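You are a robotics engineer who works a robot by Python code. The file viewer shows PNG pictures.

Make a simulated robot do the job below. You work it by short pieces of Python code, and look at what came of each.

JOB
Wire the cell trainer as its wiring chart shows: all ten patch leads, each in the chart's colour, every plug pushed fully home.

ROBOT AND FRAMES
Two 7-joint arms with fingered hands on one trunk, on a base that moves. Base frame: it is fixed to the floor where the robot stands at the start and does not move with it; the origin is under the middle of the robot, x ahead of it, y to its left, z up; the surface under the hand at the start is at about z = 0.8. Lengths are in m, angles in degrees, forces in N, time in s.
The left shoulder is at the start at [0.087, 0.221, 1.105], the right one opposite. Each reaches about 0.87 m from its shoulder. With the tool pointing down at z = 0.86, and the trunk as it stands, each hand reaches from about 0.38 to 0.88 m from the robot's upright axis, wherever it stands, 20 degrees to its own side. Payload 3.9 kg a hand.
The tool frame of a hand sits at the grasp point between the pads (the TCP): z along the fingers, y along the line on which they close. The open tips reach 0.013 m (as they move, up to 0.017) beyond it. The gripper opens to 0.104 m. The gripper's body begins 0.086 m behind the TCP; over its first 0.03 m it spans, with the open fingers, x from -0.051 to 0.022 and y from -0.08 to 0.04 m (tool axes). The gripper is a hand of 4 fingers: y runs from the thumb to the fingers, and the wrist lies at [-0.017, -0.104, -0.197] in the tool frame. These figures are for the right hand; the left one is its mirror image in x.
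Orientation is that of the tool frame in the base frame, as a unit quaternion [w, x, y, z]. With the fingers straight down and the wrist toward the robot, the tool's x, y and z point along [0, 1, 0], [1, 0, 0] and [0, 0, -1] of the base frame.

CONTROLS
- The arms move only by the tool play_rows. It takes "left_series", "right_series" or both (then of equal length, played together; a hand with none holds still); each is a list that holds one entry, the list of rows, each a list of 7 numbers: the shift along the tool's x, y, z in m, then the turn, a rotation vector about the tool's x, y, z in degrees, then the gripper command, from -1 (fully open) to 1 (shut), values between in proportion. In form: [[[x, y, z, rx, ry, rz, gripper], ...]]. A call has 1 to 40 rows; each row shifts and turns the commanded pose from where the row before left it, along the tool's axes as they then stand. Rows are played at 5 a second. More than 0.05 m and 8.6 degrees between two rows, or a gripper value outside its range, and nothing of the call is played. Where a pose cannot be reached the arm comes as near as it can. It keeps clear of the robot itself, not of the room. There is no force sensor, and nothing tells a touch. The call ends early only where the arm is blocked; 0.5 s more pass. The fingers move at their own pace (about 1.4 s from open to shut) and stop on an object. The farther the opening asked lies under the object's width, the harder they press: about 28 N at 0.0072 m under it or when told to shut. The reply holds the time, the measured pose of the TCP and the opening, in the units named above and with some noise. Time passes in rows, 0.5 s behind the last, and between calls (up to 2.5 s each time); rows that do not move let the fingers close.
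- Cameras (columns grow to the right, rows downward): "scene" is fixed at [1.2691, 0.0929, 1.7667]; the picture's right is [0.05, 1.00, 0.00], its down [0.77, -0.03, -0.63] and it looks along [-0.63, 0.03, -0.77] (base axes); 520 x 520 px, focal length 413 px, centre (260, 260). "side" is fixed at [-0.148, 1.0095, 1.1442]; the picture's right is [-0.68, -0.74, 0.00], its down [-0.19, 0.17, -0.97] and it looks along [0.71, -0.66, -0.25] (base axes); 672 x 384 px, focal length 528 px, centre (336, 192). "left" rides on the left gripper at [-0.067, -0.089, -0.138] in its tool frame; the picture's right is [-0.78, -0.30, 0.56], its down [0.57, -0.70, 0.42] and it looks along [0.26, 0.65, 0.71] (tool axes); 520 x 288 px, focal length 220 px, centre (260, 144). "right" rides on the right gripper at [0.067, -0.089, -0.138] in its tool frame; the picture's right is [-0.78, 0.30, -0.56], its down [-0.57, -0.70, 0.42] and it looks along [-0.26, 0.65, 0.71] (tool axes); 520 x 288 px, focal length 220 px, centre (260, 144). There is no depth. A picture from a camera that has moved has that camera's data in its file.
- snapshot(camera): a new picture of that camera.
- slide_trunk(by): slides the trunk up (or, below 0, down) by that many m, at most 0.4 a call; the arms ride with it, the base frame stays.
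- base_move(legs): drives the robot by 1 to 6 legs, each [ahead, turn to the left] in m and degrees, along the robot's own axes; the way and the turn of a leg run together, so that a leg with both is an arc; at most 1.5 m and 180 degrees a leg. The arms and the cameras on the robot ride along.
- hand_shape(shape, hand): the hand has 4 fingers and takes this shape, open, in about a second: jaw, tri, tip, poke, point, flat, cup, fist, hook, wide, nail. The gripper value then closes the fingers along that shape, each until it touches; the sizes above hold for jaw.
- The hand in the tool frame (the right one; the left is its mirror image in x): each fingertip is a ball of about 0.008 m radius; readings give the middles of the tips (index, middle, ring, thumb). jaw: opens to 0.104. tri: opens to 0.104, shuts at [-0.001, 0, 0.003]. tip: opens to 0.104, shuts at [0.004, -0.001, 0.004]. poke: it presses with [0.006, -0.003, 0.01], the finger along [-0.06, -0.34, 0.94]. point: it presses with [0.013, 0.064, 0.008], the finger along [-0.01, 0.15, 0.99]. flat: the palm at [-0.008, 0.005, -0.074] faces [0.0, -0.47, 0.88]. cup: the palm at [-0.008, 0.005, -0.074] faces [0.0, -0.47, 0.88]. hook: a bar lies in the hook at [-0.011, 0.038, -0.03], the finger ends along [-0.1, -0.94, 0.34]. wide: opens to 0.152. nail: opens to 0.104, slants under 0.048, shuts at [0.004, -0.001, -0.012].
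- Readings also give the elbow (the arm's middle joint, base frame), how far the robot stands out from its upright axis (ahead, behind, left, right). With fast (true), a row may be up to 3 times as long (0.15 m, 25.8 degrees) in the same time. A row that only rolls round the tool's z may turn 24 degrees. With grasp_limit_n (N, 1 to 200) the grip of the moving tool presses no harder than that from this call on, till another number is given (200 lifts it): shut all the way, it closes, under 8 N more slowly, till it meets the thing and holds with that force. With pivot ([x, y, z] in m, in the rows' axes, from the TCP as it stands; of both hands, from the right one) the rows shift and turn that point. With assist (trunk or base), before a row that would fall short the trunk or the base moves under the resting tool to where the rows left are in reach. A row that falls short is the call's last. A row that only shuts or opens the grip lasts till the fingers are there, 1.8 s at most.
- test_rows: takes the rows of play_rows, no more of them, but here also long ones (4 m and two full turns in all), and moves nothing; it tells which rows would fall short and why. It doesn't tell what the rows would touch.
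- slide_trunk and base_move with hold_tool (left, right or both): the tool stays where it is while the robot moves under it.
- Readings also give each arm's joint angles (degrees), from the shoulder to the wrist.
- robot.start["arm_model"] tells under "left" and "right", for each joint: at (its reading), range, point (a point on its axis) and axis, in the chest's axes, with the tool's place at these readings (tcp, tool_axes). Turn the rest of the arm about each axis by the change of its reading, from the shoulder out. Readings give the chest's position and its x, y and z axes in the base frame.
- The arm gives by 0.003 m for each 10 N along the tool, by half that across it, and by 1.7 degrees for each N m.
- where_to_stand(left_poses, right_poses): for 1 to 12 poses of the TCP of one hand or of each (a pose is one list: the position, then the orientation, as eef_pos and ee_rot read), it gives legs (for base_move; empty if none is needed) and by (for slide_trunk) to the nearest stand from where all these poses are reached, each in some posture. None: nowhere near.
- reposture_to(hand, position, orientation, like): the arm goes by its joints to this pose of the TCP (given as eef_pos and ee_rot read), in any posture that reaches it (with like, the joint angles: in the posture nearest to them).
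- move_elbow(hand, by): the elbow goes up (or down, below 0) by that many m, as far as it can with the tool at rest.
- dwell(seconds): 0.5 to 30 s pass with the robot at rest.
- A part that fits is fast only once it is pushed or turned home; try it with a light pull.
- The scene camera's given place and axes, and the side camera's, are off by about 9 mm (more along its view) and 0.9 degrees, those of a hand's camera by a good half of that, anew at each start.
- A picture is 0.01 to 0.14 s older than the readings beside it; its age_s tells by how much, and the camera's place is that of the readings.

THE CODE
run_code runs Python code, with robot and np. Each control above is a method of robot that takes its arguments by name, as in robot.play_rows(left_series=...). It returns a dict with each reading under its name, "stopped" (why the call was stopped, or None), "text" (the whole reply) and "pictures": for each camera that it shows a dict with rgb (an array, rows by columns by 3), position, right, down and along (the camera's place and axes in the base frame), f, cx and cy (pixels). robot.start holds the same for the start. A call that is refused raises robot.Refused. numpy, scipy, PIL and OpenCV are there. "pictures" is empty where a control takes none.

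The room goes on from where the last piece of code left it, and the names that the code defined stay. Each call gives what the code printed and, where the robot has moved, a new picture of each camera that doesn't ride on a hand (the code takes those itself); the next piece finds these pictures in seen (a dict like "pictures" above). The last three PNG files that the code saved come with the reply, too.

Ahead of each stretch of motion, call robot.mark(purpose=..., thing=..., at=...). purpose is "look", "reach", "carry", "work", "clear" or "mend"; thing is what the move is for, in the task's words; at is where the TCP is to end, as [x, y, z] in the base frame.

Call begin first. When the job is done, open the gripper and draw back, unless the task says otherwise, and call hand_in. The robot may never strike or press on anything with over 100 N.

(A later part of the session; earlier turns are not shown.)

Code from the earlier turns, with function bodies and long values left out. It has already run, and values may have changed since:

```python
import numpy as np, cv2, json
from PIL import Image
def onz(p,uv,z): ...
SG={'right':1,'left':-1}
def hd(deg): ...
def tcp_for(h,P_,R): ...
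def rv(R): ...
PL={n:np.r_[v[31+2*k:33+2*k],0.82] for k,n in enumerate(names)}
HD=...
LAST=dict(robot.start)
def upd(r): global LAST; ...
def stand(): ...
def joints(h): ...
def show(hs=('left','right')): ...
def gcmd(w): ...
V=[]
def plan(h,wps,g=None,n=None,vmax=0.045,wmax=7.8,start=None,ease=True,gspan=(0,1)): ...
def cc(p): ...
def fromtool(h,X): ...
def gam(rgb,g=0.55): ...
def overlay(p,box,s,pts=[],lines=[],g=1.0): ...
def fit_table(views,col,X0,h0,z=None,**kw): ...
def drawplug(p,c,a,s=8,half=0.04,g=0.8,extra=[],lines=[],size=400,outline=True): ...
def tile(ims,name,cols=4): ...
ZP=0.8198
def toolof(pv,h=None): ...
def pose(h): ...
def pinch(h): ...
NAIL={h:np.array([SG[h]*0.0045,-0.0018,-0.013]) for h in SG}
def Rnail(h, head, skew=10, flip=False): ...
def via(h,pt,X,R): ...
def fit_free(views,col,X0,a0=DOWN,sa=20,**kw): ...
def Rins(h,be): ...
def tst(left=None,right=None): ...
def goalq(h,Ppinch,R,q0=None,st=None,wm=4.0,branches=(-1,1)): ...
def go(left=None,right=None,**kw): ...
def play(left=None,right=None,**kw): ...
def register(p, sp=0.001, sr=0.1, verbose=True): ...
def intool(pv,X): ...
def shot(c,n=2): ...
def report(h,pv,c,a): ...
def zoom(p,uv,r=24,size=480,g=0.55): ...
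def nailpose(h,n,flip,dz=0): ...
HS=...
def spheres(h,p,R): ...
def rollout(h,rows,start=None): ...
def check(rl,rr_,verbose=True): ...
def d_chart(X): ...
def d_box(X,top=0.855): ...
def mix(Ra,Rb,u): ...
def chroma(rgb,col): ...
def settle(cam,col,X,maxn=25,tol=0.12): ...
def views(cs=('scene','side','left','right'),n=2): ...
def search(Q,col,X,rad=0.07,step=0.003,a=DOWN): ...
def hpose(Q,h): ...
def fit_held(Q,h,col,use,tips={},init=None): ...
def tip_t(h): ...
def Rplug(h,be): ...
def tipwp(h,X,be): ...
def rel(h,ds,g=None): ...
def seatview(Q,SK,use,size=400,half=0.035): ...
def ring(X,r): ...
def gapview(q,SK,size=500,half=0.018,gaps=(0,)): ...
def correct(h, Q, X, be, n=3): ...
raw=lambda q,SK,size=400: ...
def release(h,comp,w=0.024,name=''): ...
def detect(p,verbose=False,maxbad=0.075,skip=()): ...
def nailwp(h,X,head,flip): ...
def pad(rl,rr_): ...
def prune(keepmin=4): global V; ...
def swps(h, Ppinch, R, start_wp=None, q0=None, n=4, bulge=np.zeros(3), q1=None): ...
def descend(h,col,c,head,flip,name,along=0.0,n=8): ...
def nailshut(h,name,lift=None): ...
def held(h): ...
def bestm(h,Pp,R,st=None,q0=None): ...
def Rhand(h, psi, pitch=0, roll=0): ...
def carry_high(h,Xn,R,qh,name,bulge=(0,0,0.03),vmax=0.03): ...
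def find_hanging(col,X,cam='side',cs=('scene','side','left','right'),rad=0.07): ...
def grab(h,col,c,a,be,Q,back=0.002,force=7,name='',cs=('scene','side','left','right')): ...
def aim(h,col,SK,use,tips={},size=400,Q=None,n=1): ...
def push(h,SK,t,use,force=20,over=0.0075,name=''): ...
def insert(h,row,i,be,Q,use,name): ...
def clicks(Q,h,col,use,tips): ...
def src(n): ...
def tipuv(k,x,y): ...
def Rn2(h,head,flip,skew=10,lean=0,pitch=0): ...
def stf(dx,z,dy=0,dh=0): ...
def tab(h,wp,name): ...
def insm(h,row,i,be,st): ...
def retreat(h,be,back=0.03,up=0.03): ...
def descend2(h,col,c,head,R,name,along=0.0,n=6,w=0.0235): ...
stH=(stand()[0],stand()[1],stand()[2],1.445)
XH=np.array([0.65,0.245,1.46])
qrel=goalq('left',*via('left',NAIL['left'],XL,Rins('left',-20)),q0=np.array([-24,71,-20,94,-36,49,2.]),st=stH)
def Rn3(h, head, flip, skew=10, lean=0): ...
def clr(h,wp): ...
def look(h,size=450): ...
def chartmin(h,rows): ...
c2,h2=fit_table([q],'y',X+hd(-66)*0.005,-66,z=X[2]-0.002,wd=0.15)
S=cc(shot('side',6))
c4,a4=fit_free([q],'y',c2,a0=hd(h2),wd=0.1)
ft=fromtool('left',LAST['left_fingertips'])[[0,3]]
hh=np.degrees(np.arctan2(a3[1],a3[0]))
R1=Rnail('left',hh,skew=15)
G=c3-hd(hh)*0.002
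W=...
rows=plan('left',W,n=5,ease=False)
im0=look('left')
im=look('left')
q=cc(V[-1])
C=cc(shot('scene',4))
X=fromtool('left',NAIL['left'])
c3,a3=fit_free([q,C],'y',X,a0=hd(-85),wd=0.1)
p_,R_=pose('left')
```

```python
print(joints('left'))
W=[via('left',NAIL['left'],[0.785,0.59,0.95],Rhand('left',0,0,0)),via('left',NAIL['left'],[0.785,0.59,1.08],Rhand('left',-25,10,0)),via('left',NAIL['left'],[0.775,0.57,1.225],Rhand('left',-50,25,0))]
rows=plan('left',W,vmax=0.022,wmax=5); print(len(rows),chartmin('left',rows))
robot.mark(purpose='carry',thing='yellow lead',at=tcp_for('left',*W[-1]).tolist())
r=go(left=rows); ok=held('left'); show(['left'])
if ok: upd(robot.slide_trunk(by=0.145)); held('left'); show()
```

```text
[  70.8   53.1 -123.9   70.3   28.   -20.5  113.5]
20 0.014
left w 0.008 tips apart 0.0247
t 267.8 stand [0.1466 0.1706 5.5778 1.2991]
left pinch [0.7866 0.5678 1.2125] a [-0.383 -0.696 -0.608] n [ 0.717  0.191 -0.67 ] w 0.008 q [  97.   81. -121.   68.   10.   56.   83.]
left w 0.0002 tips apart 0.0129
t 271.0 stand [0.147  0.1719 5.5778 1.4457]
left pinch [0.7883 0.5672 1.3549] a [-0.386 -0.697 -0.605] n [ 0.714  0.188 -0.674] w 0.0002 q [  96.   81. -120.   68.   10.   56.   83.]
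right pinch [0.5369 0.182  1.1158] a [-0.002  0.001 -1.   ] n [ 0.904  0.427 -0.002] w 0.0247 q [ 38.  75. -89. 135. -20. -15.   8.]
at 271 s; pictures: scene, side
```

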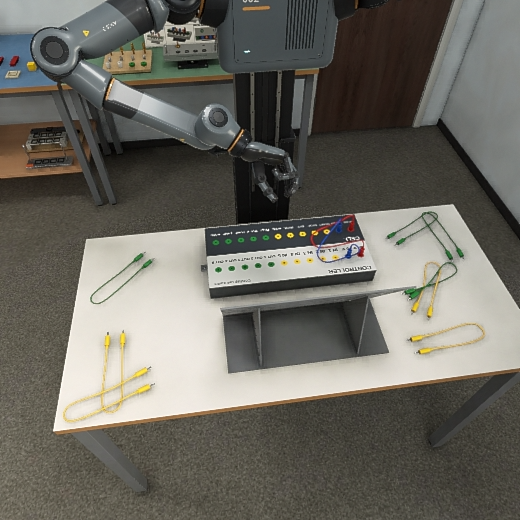

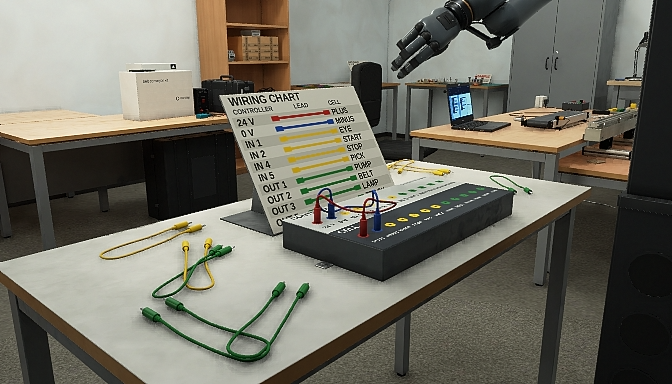

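```python
print([(i,p['cam'][0],p['t']) for i,p in enumerate(V) if p['cam'] in SG])
```

```text
[(0, 'l', 8.2), (1, 'r', 8.2), (2, 'r', 14.5), (5, 'l', 0), (6, 'r', 0), (7, 'r', 16.2), (8, 'r', 17.9), (9, 'r', 22.2), (10, 'r', 23.5), (11, 'r', 34.9), (12, 'r', 36.5), (13, 'l', 55.6), (14, 'r', 61.8), (15, 'l', 74.3), (16, 'l', 110.1), (17, 'r', 94.7), (18, 'r', 110.1), (19, 'l', 127.3), (20, 'r', 113.1), (21, 'r', 127.3), (22, 'l', 125.6), (23, 'l', 131.1), (24, 'r', 132.0), (25, 'l', 133.3), (26, 'l', 147.0), (27, 'l', 151.9), (28, 'l', 154.1), (29, 'l', 155.6), (30, 'l', 156.8), (31, 'l', 158.2), (32, 'l', 161.2), (35, 'l', 161.2), (40, 'l', 167.3), (41, 'r', 167.3), (44, 'l', 179.3), (45, 'r', 179.3), (48, 'l', 185.9), (49, 'r', 185.9), (52, 'l', 188.6), (53, 'r', 188.6), (57, 'l', 196.9), (58, 'r', 196.9), (61, 'l', 204.1), (62, 'r', 204.1), (65, 'l', 206.4), (66, 'r', 206.4), (67, 'l', 209.6), (68, 'r', 209.6), (71, 'r', 209.6), (74, 'l', 210.7), (75, 'r', 210.7), (78, 'l', 212.1), (79, 'r', 212.1), (82, 'l', 214.1), (83, 'r', 214.1), (87, 'l', 214.1), (88, 'r', 214.1), (89, 'l', 215.9), (91, 'r', 215.9), (92, 'r', 219.8), (93, 'l', 219.8), (96, 'r', 220.9), (97, 'l', 220.9), (100, 'r', 222.2), (101, 'l', 222.2), (104, 'r', 224.2), (105, 'l', 224.2), (109, 'l', 226.0), (110, 'r', 226.0), (113, 'l', 236.9), (114, 'l', 238.8), (115, 'l', 238.8), (118, 'l', 240.7), (119, 'l', 242.2), (120, 'l', 242.2), (125, 'l', 247.2), (126, 'l', 250.5), (127, 'l', 252.1), (128, 'l', 254.0), (129, 'l', 255.3), (131, 'l', 257.1), (132, 'l', 258.8), (135, 'l', 258.8), (138, 'l', 260.7), (139, 'l', 261.8), (140, 'l', 263.5)]
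at 271 s; pictures: none, as the robot has not moved
```

```python
ims=[]
for i in (11,12,14,32,40,44,48,140):
    p=V[i]; box=(215,140,335,260) if p['cam']=='left' else (185,140,305,260)
    im=np.array(Image.fromarray(gam(p['rgb'],0.55)).crop(box).resize((400,400),Image.BICUBIC)); cv2.putText(im,'%s %.0f'%(p['cam'],p['t']),(5,20),0,0.6,(255,0,255),2); ims.append(im)
    print(i,toolof(p)[0],toolof(p)[1][2].round(2))
tile(ims,'a.png',4)
```

```text
11 [ 0.5873 -0.1104  0.8402] [ 0.01  0.03 -1.  ]
12 [ 0.5706 -0.1192  0.7954] [-0.  0. -1.]
14 [0.4958 0.1741 1.3469] [-0.    0.01 -1.  ]
32 [0.3687 0.6344 0.9591] [ 0. -0. -1.]
40 [0.5121 0.6575 1.2258] [ 0. -0. -1.]
44 [0.5653 0.2206 1.452 ] [ 0.34  0.01 -0.94]
48 [0.5655 0.2206 1.4519] [ 0.34  0.01 -0.94]
140 [0.7797 0.5768 0.8215] [ 0.  0. -1.]
at 271 s; pictures: a.png
```

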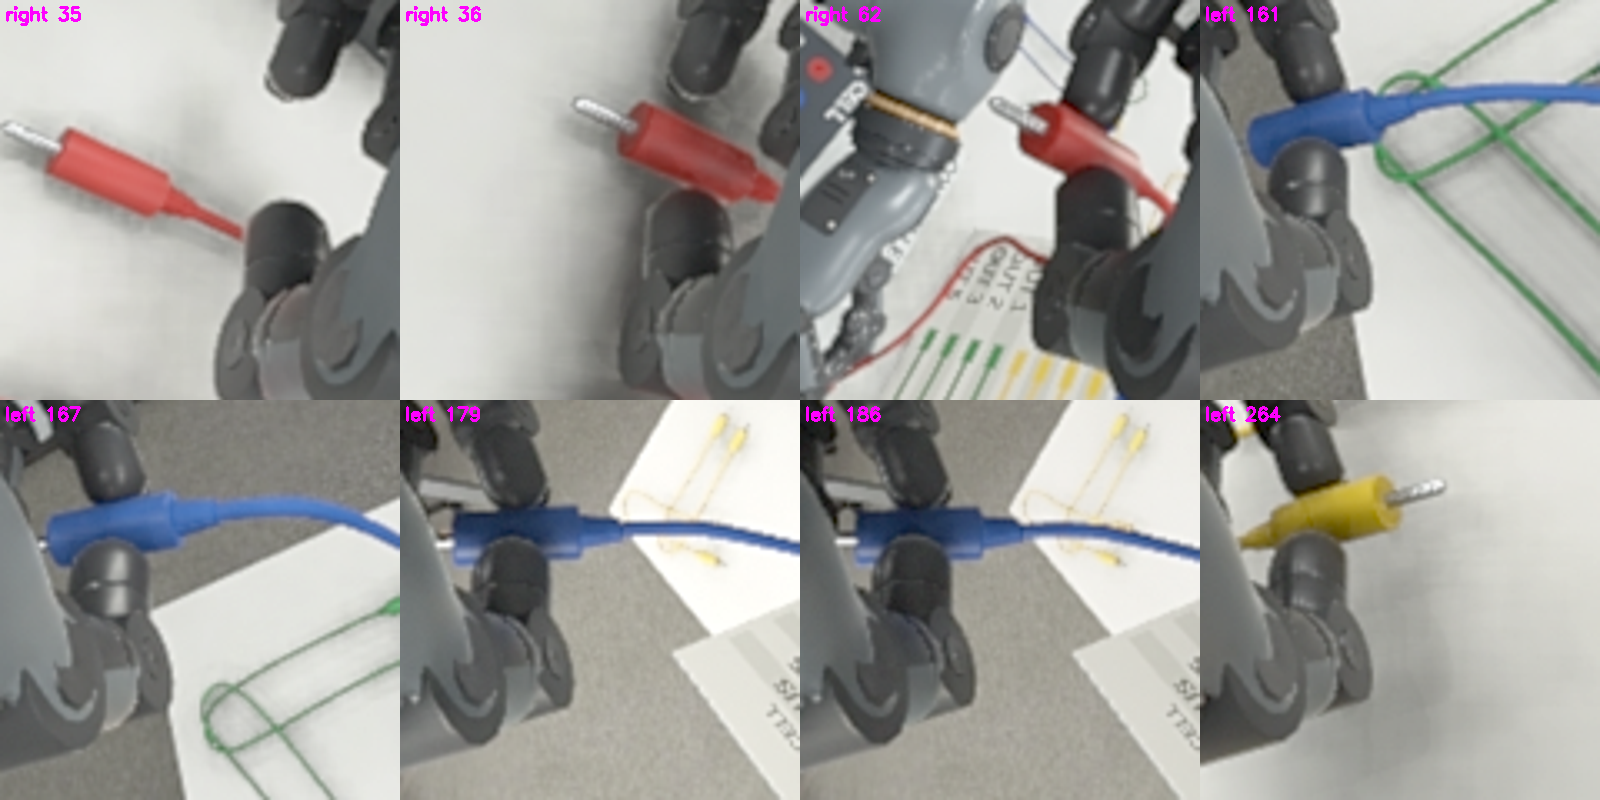

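```python
S=cc(shot('side',8)); C=cc(shot('scene',8))
ims=[]
for n,uv in [('yB1',(416,339)),('yB2',(424,351))]:
    c,h_=fit_table([C],'y',onz(C,uv,ZP),-80); c,h_=fit_table([S,C],'y',c,h_); print(n,c,h_); PL[n]=c; HD[n]=h_
    ims+=[drawplug(v,c,hd(h_),half=0.06,size=400,g=0.7) for v in (C,S)]
tile(ims,'a.png')
d=PL['yB2']-PL['yB1']; print('along',d@hd(HD['yB1']),'across',d@hd(HD['yB1']+90))
stP=(stand()[0],stand()[1],stand()[2],1.31)
for n in ('yB1','yB2'):
  for skew in (-20,-10,0,10,18):
    wp=via('left',NAIL['left'],PL[n],Rnail('left',HD[n],skew=skew)); print(n,skew,clr('left',wp),bestm('left',*wp,st=stP))
Image.fromarray(overlay(C,(390,270,510,390),8)).save('b.png')
```

```text
yB1 [0.7672 0.5366 0.807 ] -77.80326775491162
yB2 [0.8044 0.5474 0.807 ] -78.87158057620411
along -0.002732132548617148 across 0.03866528470396123
yB1 -20 (np.float64(0.021), 8) ([59, 50, -112, 58, 7, 0, 102], 35)
yB1 -10 (np.float64(0.003), 8) ([61, 50, -116, 62, 8, -8, 112], 31)
yB1 0 (np.float64(-0.015), 8) ([64, 49, -120, 66, 16, -17, 117], 27)
yB1 10 (np.float64(-0.021), 8) ([65, 48, -120, 68, 24, -26, 118], 27)
yB1 18 (np.float64(-0.011), 8) ([66, 47, -120, 69, 30, -32, 121], 27)
yB2 -20 (np.float64(0.026), 8) ([60, 40, -120, 40, 18, 10, 100], 25)
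yB2 -10 (np.float64(0.012), 8) ([60, 43, -112, 52, 44, -7, 76], 35)
yB2 0 (np.float64(0.006), 8) ([64, 42, -120, 53, 31, -11, 103], 27)
yB2 10 (np.float64(0.011), 8) ([65, 42, -120, 56, 36, -20, 108], 27)
yB2 18 (np.float64(0.016), 7) ([65, 40, -120, 57, 40, -27, 111], 27)
at 271 s; pictures: a.png, b.png
```

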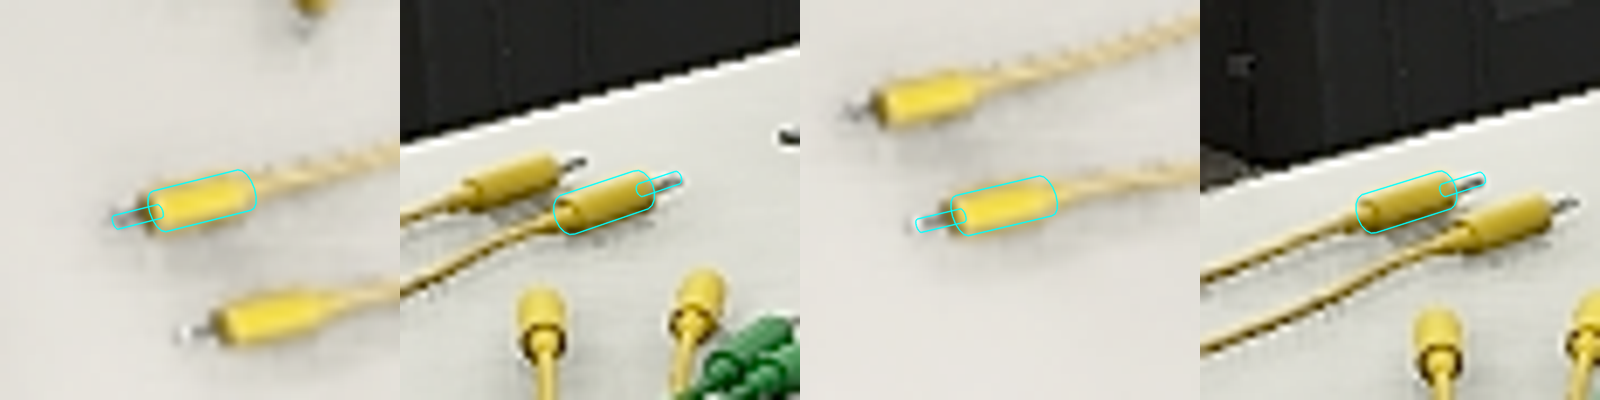

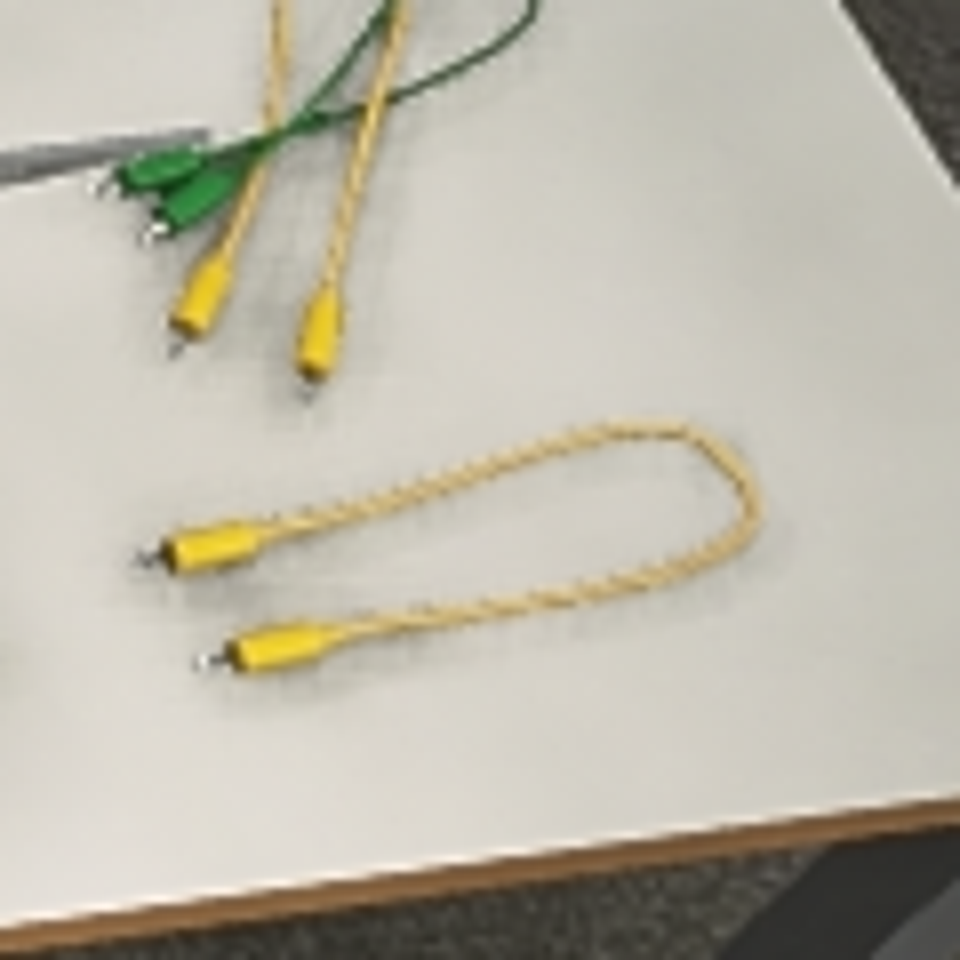

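```python
HS[8]=[0.069,-0.094,-0.144,0.025]
for skew in (-18,-15,-12,-8):
    wp=via('left',NAIL['left'],PL['yB1'],Rnail('left',HD['yB1'],skew=skew)); print(skew,clr('left',wp),[bestm('left',*wp,st=stP[:3]+(z,))[1] for z in (1.30,1.32,1.34,1.36)])
RB=Rnail('left',HD['yB1'],skew=-14)
robot.mark(purpose='mend',thing='yellow lead that slipped out',at=(PL['yB1']+[0,0,0.04]).tolist())
upd(robot.slide_trunk(by=-0.13))
W=[via('left',NAIL['left'],[0.77,0.58,1.05],mix(pose('left')[1],RB,0.7)),via('left',NAIL['left'],PL['yB1']+[0,0.012,0.04],RB)]
rows=plan('left',W,vmax=0.042,g=gcmd(0.028)); print(len(rows),chartmin('left',rows))
r=go(left=rows); show(['left'])
q=cc(shot('left',3)); c,h_=fit_table([q],'y',PL['yB1'],HD['yB1']); c2,h2=fit_table([q],'y',PL['yB2'],HD['yB2']); print(c,h_,c2,h2)
tile([drawplug(q,c,hd(h_),half=0.05,size=450,g=0.6),np.array(Image.fromarray(gam(q['rgb'],0.7)).resize((812,450)))],'a.png')
```

```text
-18 (np.float64(0.024), 8) [35, 39, 35, 25]
-15 (np.float64(0.018), 8) [35, 35, 37, 35]
-12 (np.float64(0.013), 8) [31, 35, 39, 33]
-8 (np.float64(0.005), 8) [27, 31, 35, 33]
12 0.038
t 276.1 stand [0.1464 0.173  5.5778 1.3177]
left pinch [0.7684 0.5548 0.8299] a [-0.029 -0.744 -0.667] n [ 0.019  0.667 -0.745] w 0.0289 q [  65.   56. -116.   68.   15.   -6.  102.]
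[0.7681 0.5333 0.807 ] -79.07036831989107 [0.8056 0.5446 0.807 ] -79.40263736522326
at 276 s; pictures: scene, side, a.png
```

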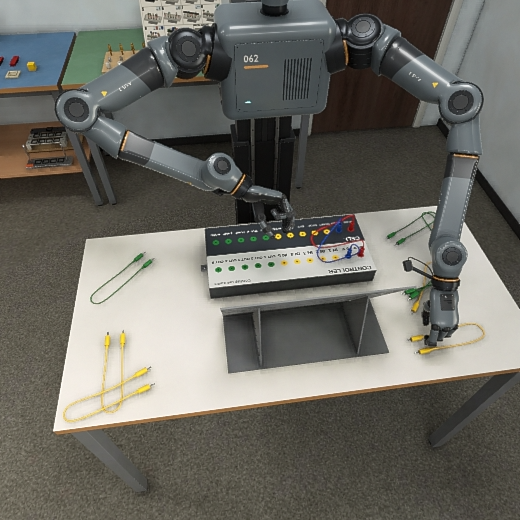

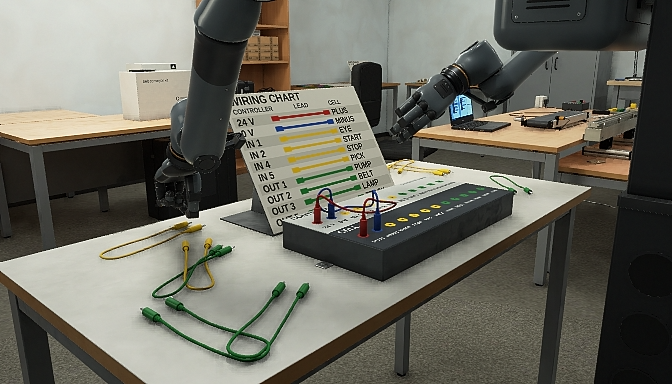

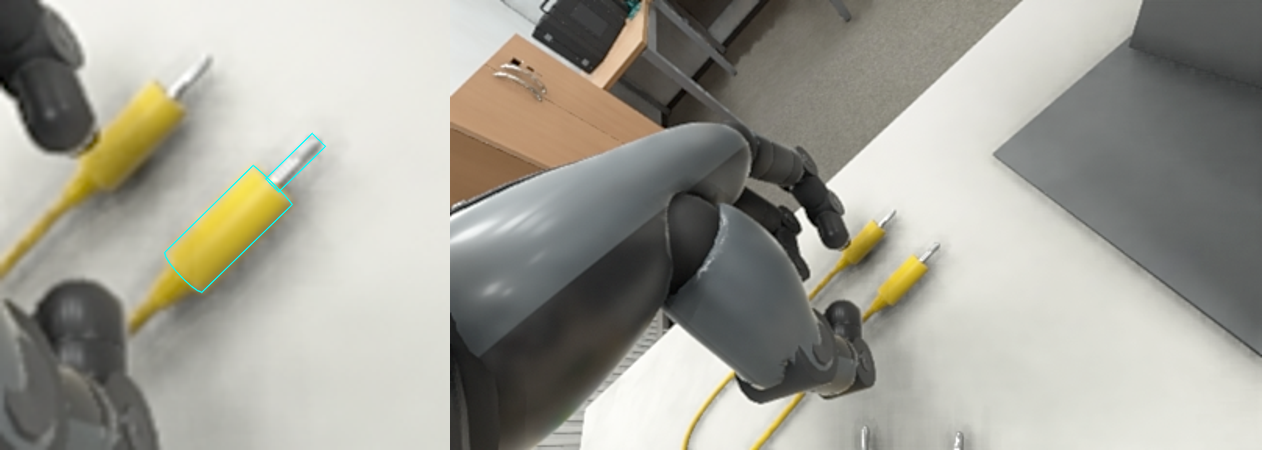

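```python
ZN=0.8062
RB=Rnail('left',h_,skew=-12)
im0,e=descend2('left','y',c,h_,RB,'yellow plug',along=0.0,w=0.0235)
print(np.degrees(rv(RB.T@pose('left')[1])),clr('left',(pinch('left'),pose('left')[1])))
if np.abs(e[:2]).max()<0.0045:
    robot.mark(purpose='carry',thing='yellow plug',at=(pose('left')[0]+[0,0,0.04]).tolist())
    r=play(left=[[0,0,0,0,0,0,1.0]]*3,grasp_limit_n=5)
tile([im0,look('left')],'a.png')
```

```text
rows 6 hand-hand min 0.270 env min -0.027 tcp dist 0.462..0.472 end 0.472
w 0.0242 [[-0.0094, 0.0184, -0.0122], [-0.0011, -0.0201, -0.0138]] tip z [0.8073 0.8087] nail z 0.808 err tool [-0.9 -1.1 -0. ] head -0.0
[-0.2185  0.0473  0.2076] (np.float64(0.012), 8)
left w 0.0133 tips apart 0.0285
[[-0.0082, 0.0108, -0.0129], [-0.0009, -0.0167, -0.0143]] z [0.8063 0.8077]
at 279 s; pictures: scene, side, a.png
```

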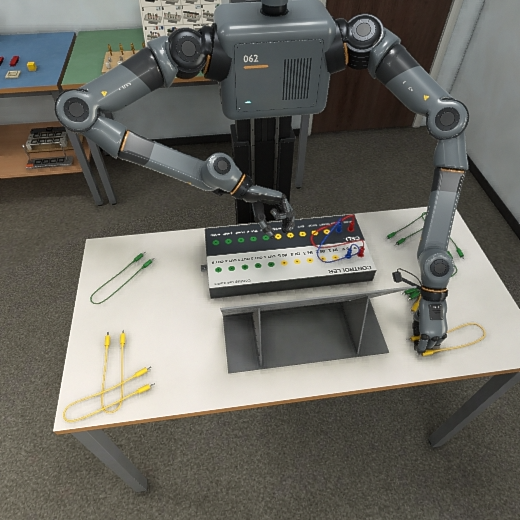

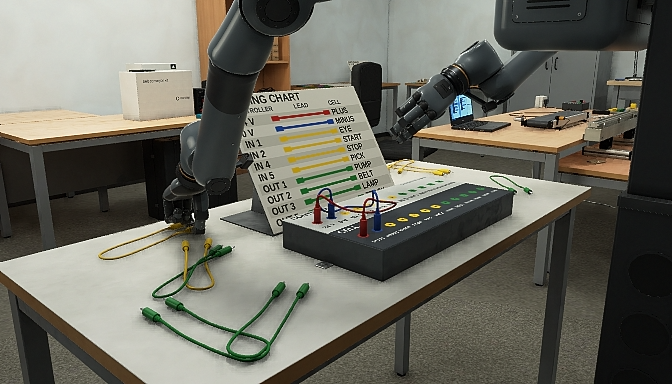

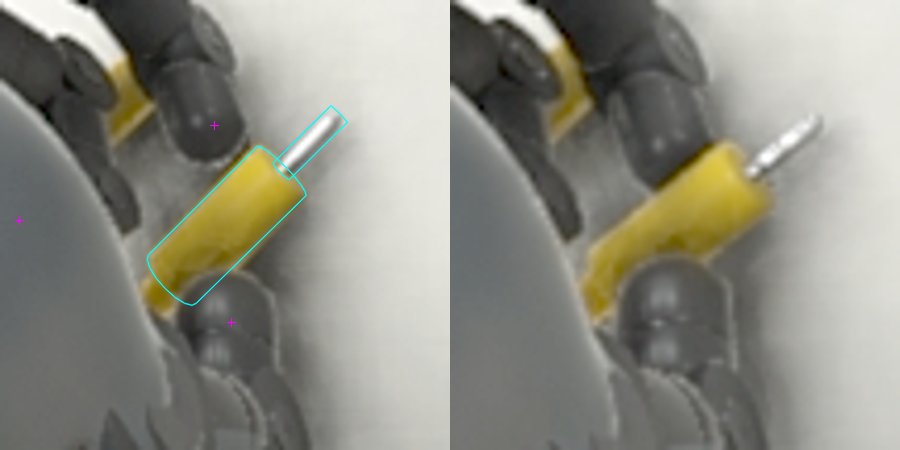

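```python
def inhand(h,col,a0):
    q=cc(shot(h,2)); C=cc(shot('scene',3)); S=cc(shot('side',3)); X=fromtool(h,NAIL[h]); p_,R_=pose(h)
    c3,a3=fit_free([q],col,X,a0=a0,wd=0.1); print('plug in tool',(R_.T@(c3-p_)*1000).round(1),(R_.T@a3).round(2)); held(h)
    return [drawplug(q,c3,a3,half=0.035,size=400,g=0.5),drawplug(q,c3,a3,half=0.035,size=400,g=0.5,outline=False)]
r=go(left=rel('left',[[0,0,0.0006],[0,0,0.0006],[0,0,0.001],[0,0,0.002],[0,0.001,0.004],[0,0.002,0.008],[0,0.003,0.01]]))
tile(inhand('left','y',hd(-105)),'a.png'); print(np.array(LAST['left_fingertips'])[[0,3]])
```

```text
plug in tool [ -6.5  -5.4 -17.1] [-0.98 -0.15 -0.11]
left w 0.0088 tips apart 0.0256
[[-0.0082  0.0102 -0.0116]
 [-0.0006 -0.0141 -0.014 ]]
at 281 s; pictures: scene, side, a.png
```

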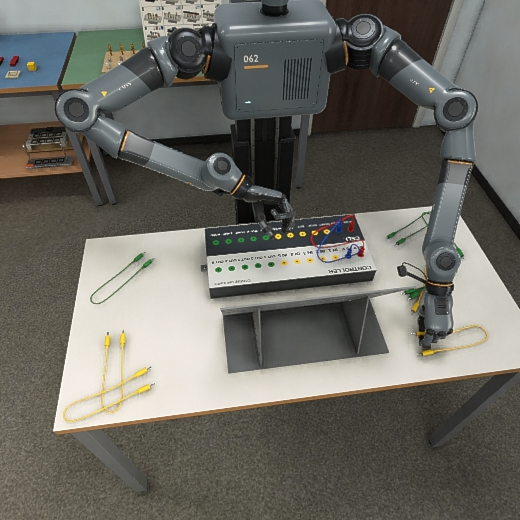

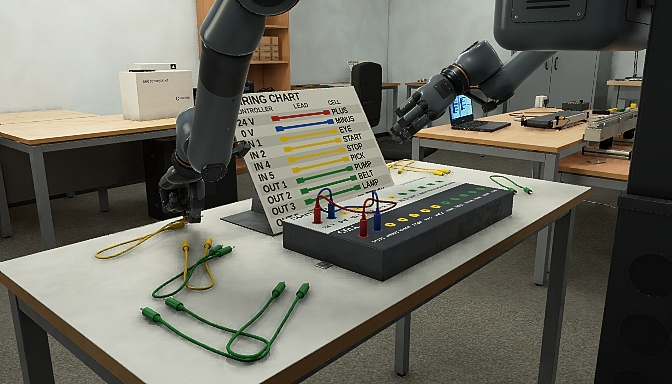

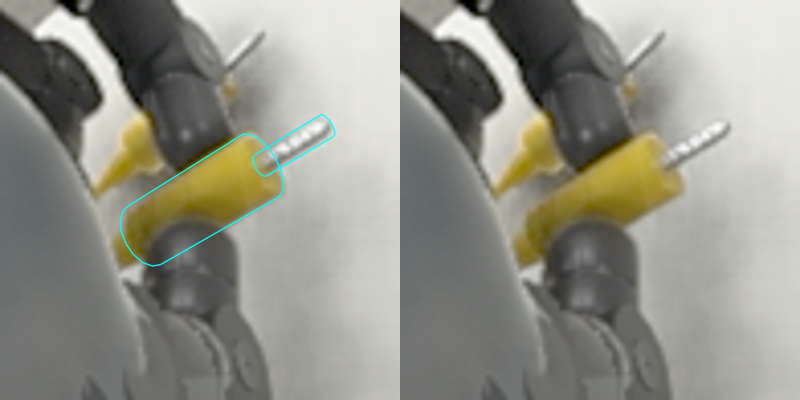

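```python
q0=joints('left'); res=[]
for psi in (-60,-40,-20,0,20):
  for pitch in (-15,0,15):
    for roll in (-55,-70):
        R=Rhand('left',psi,pitch,roll)
        g=goalq('left',*via('left',NAIL['left'],XH,R),q0=(q0+qrel[1])/2,st=stH)
        if g: res.append((round(np.linalg.norm((g[1]-q0)*[1,1,1,1,.5,.5,.5])+np.linalg.norm((g[1]-qrel[1])*[1,1,1,1,.5,.5,.5])),psi,pitch,roll,g[1].round(),round(g[2]),'pin up %.2f'%(R@[-0.95,-0.3,0])[2],'turn to rel %.0f'%np.degrees(np.linalg.norm(rv(R.T@Rins('left',-20))))))
print(q0)
for x in sorted(res,key=lambda x:x[0])[:16]: print(x)
```

```text
[  62.1   53.1 -114.    65.3   15.3   -7.7  101. ]
(170, -60, 15, -55, array([ 80.,  60., -76.,  80., -11.,  72., 147.]), 25, 'pin up 0.67', 'turn to rel 106')
(172, -60, 15, -70, array([ 81.,  56., -84.,  77.,   3.,  78., 146.]), 26, 'pin up 0.78', 'turn to rel 119')
(173, -40, 15, -70, array([ 76.,  71., -80.,  97.,   6.,  52., 146.]), 26, 'pin up 0.78', 'turn to rel 122')
(183, -40, 15, -55, array([ 84.,  75., -84., 100.,  -4.,  47., 147.]), 25, 'pin up 0.67', 'turn to rel 111')
(186, -20, 15, -70, array([ 64.,  80., -68., 115.,   6.,  25., 146.]), 26, 'pin up 0.78', 'turn to rel 128')
(203, -60, 0, -55, array([ 105.,   59., -108.,   79.,    2.,   76.,  147.]), 25, 'pin up 0.78', 'turn to rel 111')
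(211, -60, 0, -70, array([ 105.,   56., -116.,   78.,   17.,   81.,  147.]), 25, 'pin up 0.89', 'turn to rel 124')
(215, -20, 15, -55, array([ 93.,  87., -96., 119.,   6.,  20., 145.]), 25, 'pin up 0.67', 'turn to rel 119')
(225, -40, 0, -70, array([ 110.,   70., -120.,   99.,   22.,   57.,  147.]), 25, 'pin up 0.89', 'turn to rel 130')
(238, 20, -15, -70, array([  57.,   80.,  -36.,  124., -103.,   41.,  -64.]), 20, 'pin up 0.94', 'turn to rel 167')
(239, -20, 0, -70, array([ 109.,   83., -116.,  117.,   25.,   30.,  147.]), 25, 'pin up 0.89', 'turn to rel 137')
(242, 20, -15, -55, array([ 69.,  78., -44., 118., -93.,  54., -77.]), 26, 'pin up 0.83', 'turn to rel 161')
(243, -20, -15, -55, array([ 61.,  65., -32., 115., 113., -64.,  62.]), 29, 'pin up 0.83', 'turn to rel 137')
(244, -20, 0, -55, array([ 50.,  63., -24., 122., 104., -55.,  56.]), 22, 'pin up 0.78', 'turn to rel 128')
(246, -20, -15, -70, array([ 49.,  62., -24., 117., 115., -57.,  65.]), 27, 'pin up 0.94', 'turn to rel 147')
(246, 20, 0, -70, array([  52.,   79.,  -32.,  129., -121.,   38.,  -61.]), 15, 'pin up 0.89', 'turn to rel 155')
at 281 s; pictures: none, as the robot has not moved
```

```python
W=[via('left',NAIL['left'],[0.77,0.57,0.97],Rhand('left',-15,3,-38))]
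rows=plan('left',W,vmax=0.02,wmax=5.5); print(len(rows),chartmin('left',rows))
robot.mark(purpose='carry',thing='yellow lead',at=(tcp_for('left',*W[-1])+[0,0,0.127]).tolist())
r=go(left=rows); ok=held('left')
if ok: upd(robot.slide_trunk(by=0.127)); show(['left'])
tile(inhand('left','y',pose('left')[1]@[-0.97,-0.2,-0.1]),'a.png')
```

```text
9 0.037
left w 0.0081 tips apart 0.0240
t 285.3 stand [0.1464 0.1719 5.5778 1.4415]
left pinch [0.7708 0.5626 1.0785] a [-0.257 -0.964 -0.07 ] n [ 0.065  0.055 -0.996] w 0.0082 q [  64.   54. -120.   38.   25.   59.  111.]
plug in tool [ -7.2  -6.3 -17.7] [-0.98 -0.15 -0.12]
left w 0.0082 tips apart 0.0240
at 285 s; pictures: scene, side, a.png
```

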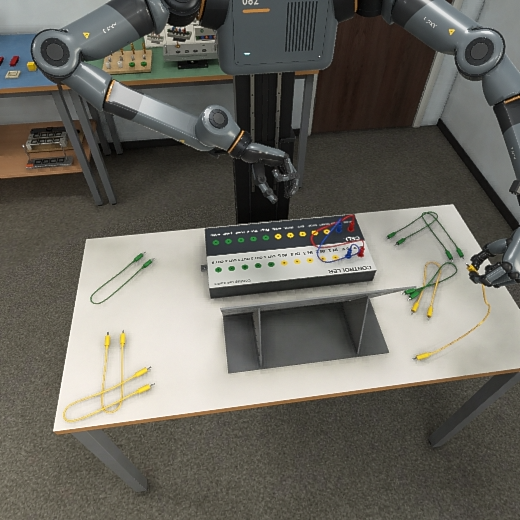

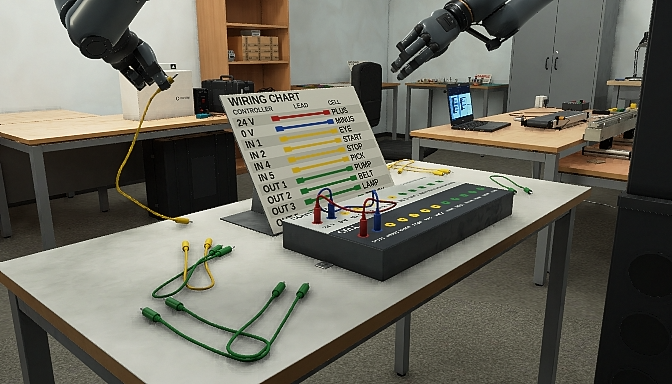

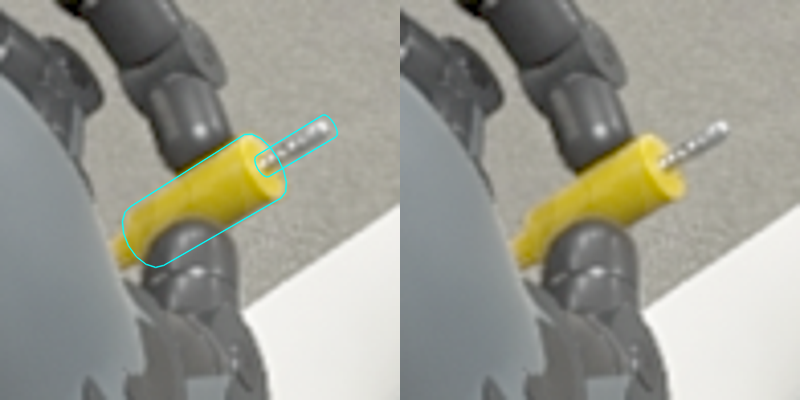

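```python
N=NAIL['left']
W=[via('left',N,[0.775,0.56,1.15],Rhand('left',-22,5,-58)),via('left',N,[0.765,0.56,1.25],Rhand('left',-30,6,-64)),via('left',N,[0.685,0.47,1.40],Rhand('left',-42,8,-64)),via('left',N,XH,Rhand('left',-55,10,-64))]
rows=plan('left',W,vmax=0.027,wmax=5.5); print(len(rows)); check(rows,None)
robot.mark(purpose='carry',thing='yellow lead',at=tcp_for('left',*W[-1]).tolist())
r=go(left=rows); ok=held('left'); show()
ims=inhand('left','y',pose('left')[1]@[-0.97,-0.2,-0.1])
if ok:
    Q,c,a,ims2=find_hanging('y',XH+[0,0,-0.36]); tile(ims2,'b.png')
tile(ims,'a.png')
```

```text
26
rows 26 hand-hand min 0.258 env min 0.089 tcp dist 0.360..0.456 end 0.360
NOT PLAYED [('left hand would fall short', 'row 2, 3, 4, 5 (row 2: joint 3 at its end (1 is at the shoulder); short by 0.005 m and 2.0 degrees; another posture of the arm reaches the last pose; with assist the robot looks for a place from which the rows are in reach)')]
Traceback (most recent call last):
  File "code135", line 5, in <module>
    r=go(left=rows); ok=held('left'); show()
  File "code47", line 7, in go
    if s!='ok': print('NOT PLAYED',s); raise RuntimeError('short')
                                       ^^^^^^^^^^^^^^^^^^^^^^^^^^^
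RuntimeError: short
at 285 s; pictures: scene, side
```

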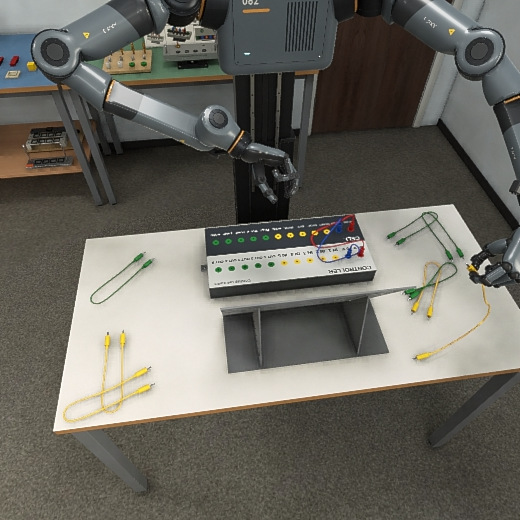

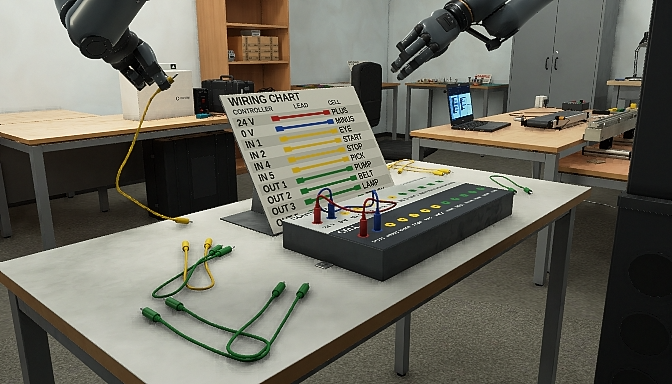

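```python
W=[via('left',N,[0.755,0.56,1.16],Rhand('left',-20,10,-50)),via('left',N,[0.745,0.555,1.25],Rhand('left',-28,12,-62)),via('left',N,[0.68,0.47,1.40],Rhand('left',-42,12,-64)),via('left',N,XH,Rhand('left',-55,12,-64))]
rows=plan('left',W,vmax=0.027,wmax=5.5); print(len(rows)); check(rows,None)
robot.mark(purpose='carry',thing='yellow lead',at=tcp_for('left',*W[-1]).tolist())
r=go(left=rows); ok=held('left'); show()
ims=inhand('left','y',pose('left')[1]@[-0.97,-0.2,-0.1])
if ok:
    Q,c,a,ims2=find_hanging('y',XH+[0,0,-0.36]); tile(ims2,'b.png')
tile(ims,'a.png')
```

```text
24
rows 24 hand-hand min 0.258 env min 0.093 tcp dist 0.360..0.448 end 0.360
NOT PLAYED [('left hand would fall short', 'row 7 (row 7: joint 3 at its end (1 is at the shoulder); short by 0.017 m and 3.0 degrees; another posture of the arm reaches the last pose; with assist the robot looks for a place from which the rows are in reach)')]
Traceback (most recent call last):
  File "code136", line 4, in <module>
    r=go(left=rows); ok=held('left'); show()
  File "code47", line 7, in go
    if s!='ok': print('NOT PLAYED',s); raise RuntimeError('short')
                                       ^^^^^^^^^^^^^^^^^^^^^^^^^^^
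RuntimeError: short
at 285 s; pictures: scene, side
```

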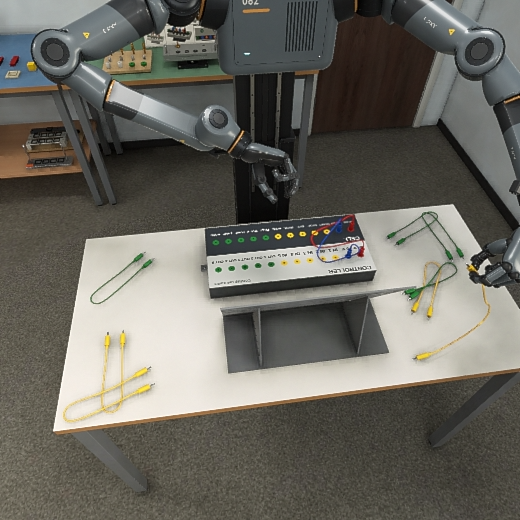

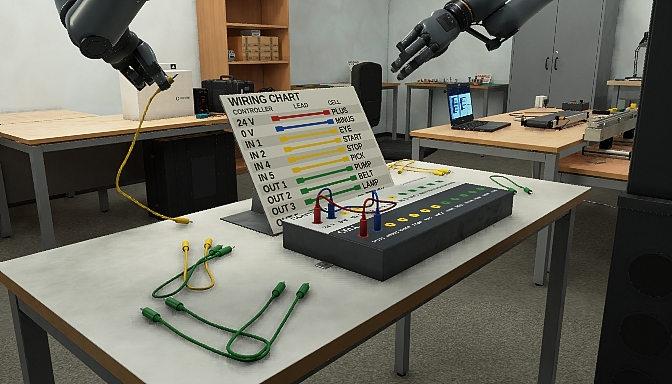

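```python
res=[]
for ps1,ps2 in ((-15,-40),(-30,-55),(-45,-70),(0,-20)):
  for pitch in (12,22,32):
    for roll in (-58,-70):
        W=[via('left',N,[0.755,0.56,1.16],Rhand('left',(ps1-15)/2,pitch*0.8,(roll-38)/2)),via('left',N,[0.745,0.555,1.25],Rhand('left',ps1,pitch,roll)),via('left',N,[0.68,0.47,1.40],Rhand('left',(ps1+ps2)/2,pitch,roll)),via('left',N,XH,Rhand('left',ps2,pitch,roll))]
        rows=plan('left',W,vmax=0.027,wmax=5.5); s=tst(rows,None)
        print(ps1,ps2,pitch,roll,len(rows),'up %.2f'%(W[-1][1]@[-0.98,-0.15,-0.12])[2],str(s)[:110]); res.append((ps1,ps2,pitch,roll,s,W,rows))
```

```text
-15 -40 12 -58 24 up 0.84 ok
-15 -40 12 -70 24 up 0.91 ok
-15 -40 22 -58 25 up 0.77 ok
-15 -40 22 -70 25 up 0.84 ok
-15 -40 32 -58 26 up 0.68 ok
-15 -40 32 -70 26 up 0.74 ok
-30 -55 12 -58 24 up 0.84 ok
-30 -55 12 -70 25 up 0.91 [('left hand would fall short', 'row 4, 5, 6 (row 4: joint 3 at its end (1 is at the shoulder); short by 0.018
-30 -55 22 -58 25 up 0.77 ok
-30 -55 22 -70 26 up 0.84 [('left hand would fall short', 'row 5, 6, 7, 9 (row 5: joint 3 at its end (1 is at the shoulder); short by 0.
-30 -55 32 -58 26 up 0.68 [('left hand would fall short', 'row 7, 9 (row 7: joint 3 at its end (1 is at the shoulder); short by 0.008 m 
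-30 -55 32 -70 27 up 0.74 [('left hand would fall short', 'row 5, 6, 7, 8, 9, 10 (row 5: joint 3 at its end (1 is at the shoulder); shor
-45 -70 12 -58 25 up 0.84 [('left hand would fall short', 'row 3, 4, 5, 6, 7 (row 3: joint 3 at its end (1 is at the shoulder); short by
-45 -70 12 -70 26 up 0.91 [('left hand would fall short', 'row 3, 4, 5, 6, 7, 8, 9 (row 3: joint 3 at its end (1 is at the shoulder); sh
-45 -70 22 -58 26 up 0.77 [('left hand would fall short', 'row 4, 5, 6, 7, 8, 9 (row 4: joint 3 at its end (1 is at the shoulder); short
-45 -70 22 -70 27 up 0.84 [('left hand would fall short', 'row 3, 4, 5, 6, 7, 8, 9, 10, 25, 26, 27 (row 3: joint 3 at its end (1 is at t
-45 -70 32 -58 27 up 0.68 [('left hand would fall short', 'row 4, 5, 6, 7, 8, 9, 10, 26, 27 (row 4: joint 3 at its end (1 is at the shou
-45 -70 32 -70 29 up 0.74 [('left hand would fall short', 'row 3, 4, 5, 6, 7, 8, 9, 10, 11, 12, 24, 25, 26, 27, 28, 29 (row 3: joint 3 a
0 -20 12 -58 24 up 0.84 ok
0 -20 12 -70 25 up 0.91 ok
0 -20 22 -58 25 up 0.77 ok
0 -20 22 -70 25 up 0.84 ok
0 -20 32 -58 26 up 0.68 ok
0 -20 32 -70 26 up 0.74 ok
at 285 s; pictures: scene, side
```

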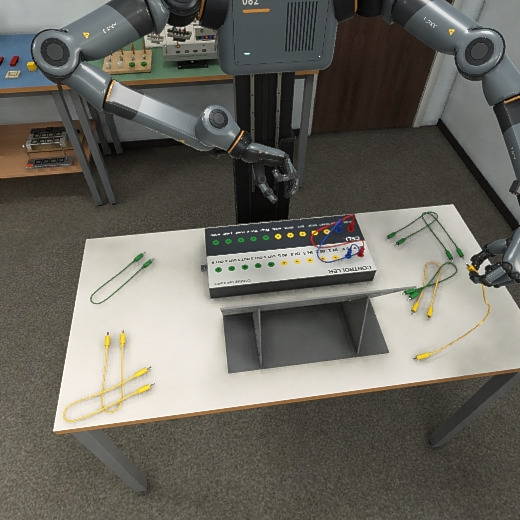

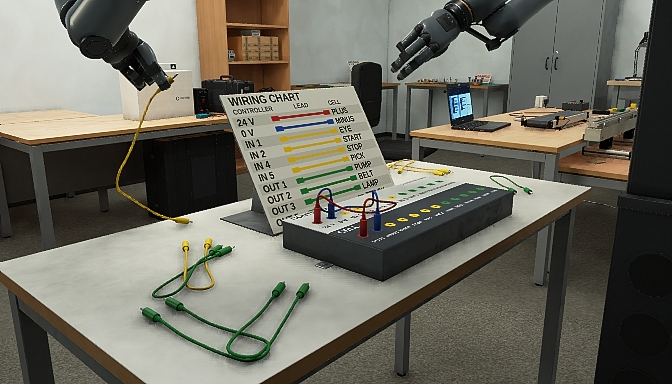

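```python
pitch,roll=10,-62
W=[via('left',N,[0.755,0.56,1.16],Rhand('left',-15,8,-50)),via('left',N,[0.745,0.555,1.25],Rhand('left',-15,pitch,roll)),via('left',N,[0.68,0.47,1.40],Rhand('left',-27,pitch,roll)),via('left',N,XH,Rhand('left',-42,pitch,roll))]
rows=plan('left',W,vmax=0.027,wmax=5.5); check(rows,None)
robot.mark(purpose='carry',thing='yellow lead',at=tcp_for('left',*W[-1]).tolist())
r=go(left=rows); ok=held('left'); show()
ims=inhand('left','y',pose('left')[1]@[-0.97,-0.2,-0.1])
if ok:
    Q,c,a,ims2=find_hanging('y',XH+[0,0,-0.36]); tile(ims2,'b.png')
tile(ims,'a.png')
```

```text
rows 24 hand-hand min 0.258 env min 0.093 tcp dist 0.360..0.447 end 0.360
left w 0.0082 tips apart 0.0240
t 290.6 stand [0.147  0.1709 5.5778 1.4412]
left pinch [0.6454 0.2338 1.4477] a [-0.675 -0.656  0.338] n [-0.105 -0.369 -0.924] w 0.0082 q [ 100.   73. -105.   99.   13.   53.  142.]
right pinch [0.5372 0.1811 1.1123] a [-0.004 -0.    -1.   ] n [ 0.905  0.425 -0.003] w 0.0247 q [ 38.  75. -89. 135. -20. -15.   9.]
plug in tool [ -6.9  -6.3 -17.4] [-0.97 -0.17 -0.16]
left w 0.0082 tips apart 0.0240
settled after 4
score 2.63 [0.6807 0.2491 1.0717] [ 0.0088  0.0053 -0.9999]
at 295 s; pictures: scene, side, b.png, a.png
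```

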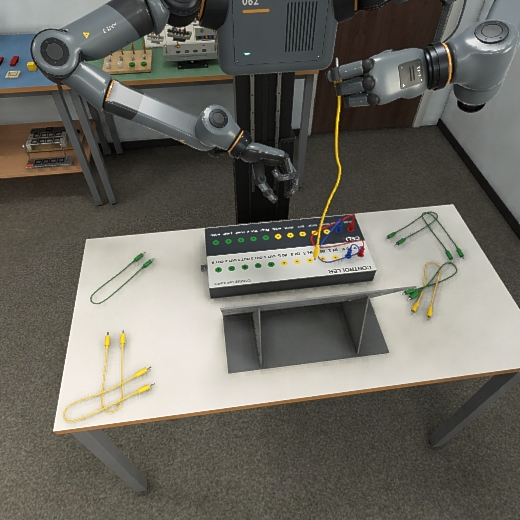

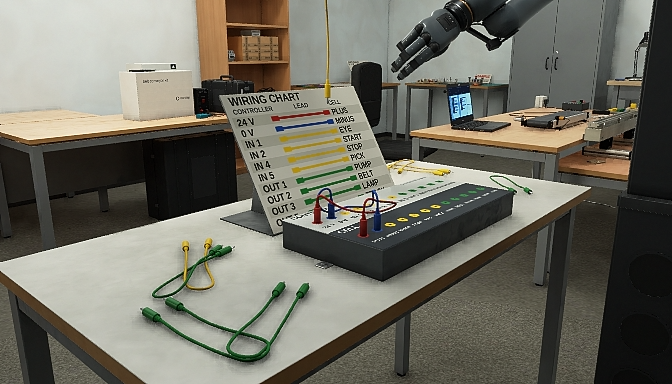

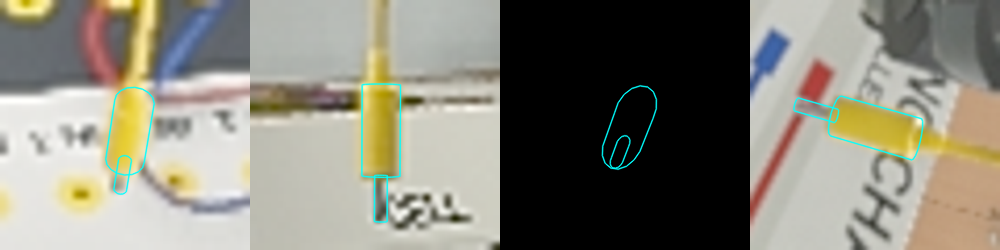

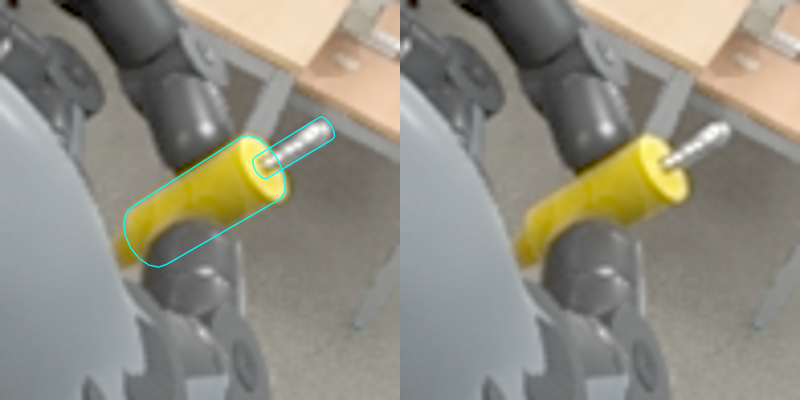

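```python
Q,ok=grab('right','y',c,a,35,Q,name='hanging yellow plug',cs=('scene','side','right')); print(ok); held('left'); show()
```

```text
w 0.0349 err tool [-0.5  0.  -0.5] n -0.0 a [ 0.017 -0.006 -1.   ]
0.0026 [[0.0075, 0.0076, 0.0039], [-0.011, 0.0082, 0.005], [0.0, -0.0136, 0.0032]]
right c [-1.3 -1.1  6.1] alpha 51.6 ay -0.2 grip above base 15.3 tip [15.9 -1.2 27.9] a_w [ 0.145  0.094 -0.985]
True
left w 0.0082 tips apart 0.0240
t 299.4 stand [0.1471 0.171  5.5778 1.4413]
left pinch [0.644  0.2328 1.4488] a [-0.676 -0.656  0.336] n [-0.102 -0.369 -0.924] w 0.0082 q [ 100.   73. -105.   99.   13.   53.  142.]
right pinch [0.6825 0.2489 1.0725] a [ 0.006  0.001 -1.   ] n [0.82  0.573 0.005] w 0.0026 q [ 60.  53. -96.  99.  -6.   8.   8.]
at 300 s; pictures: scene, side, a.png
```

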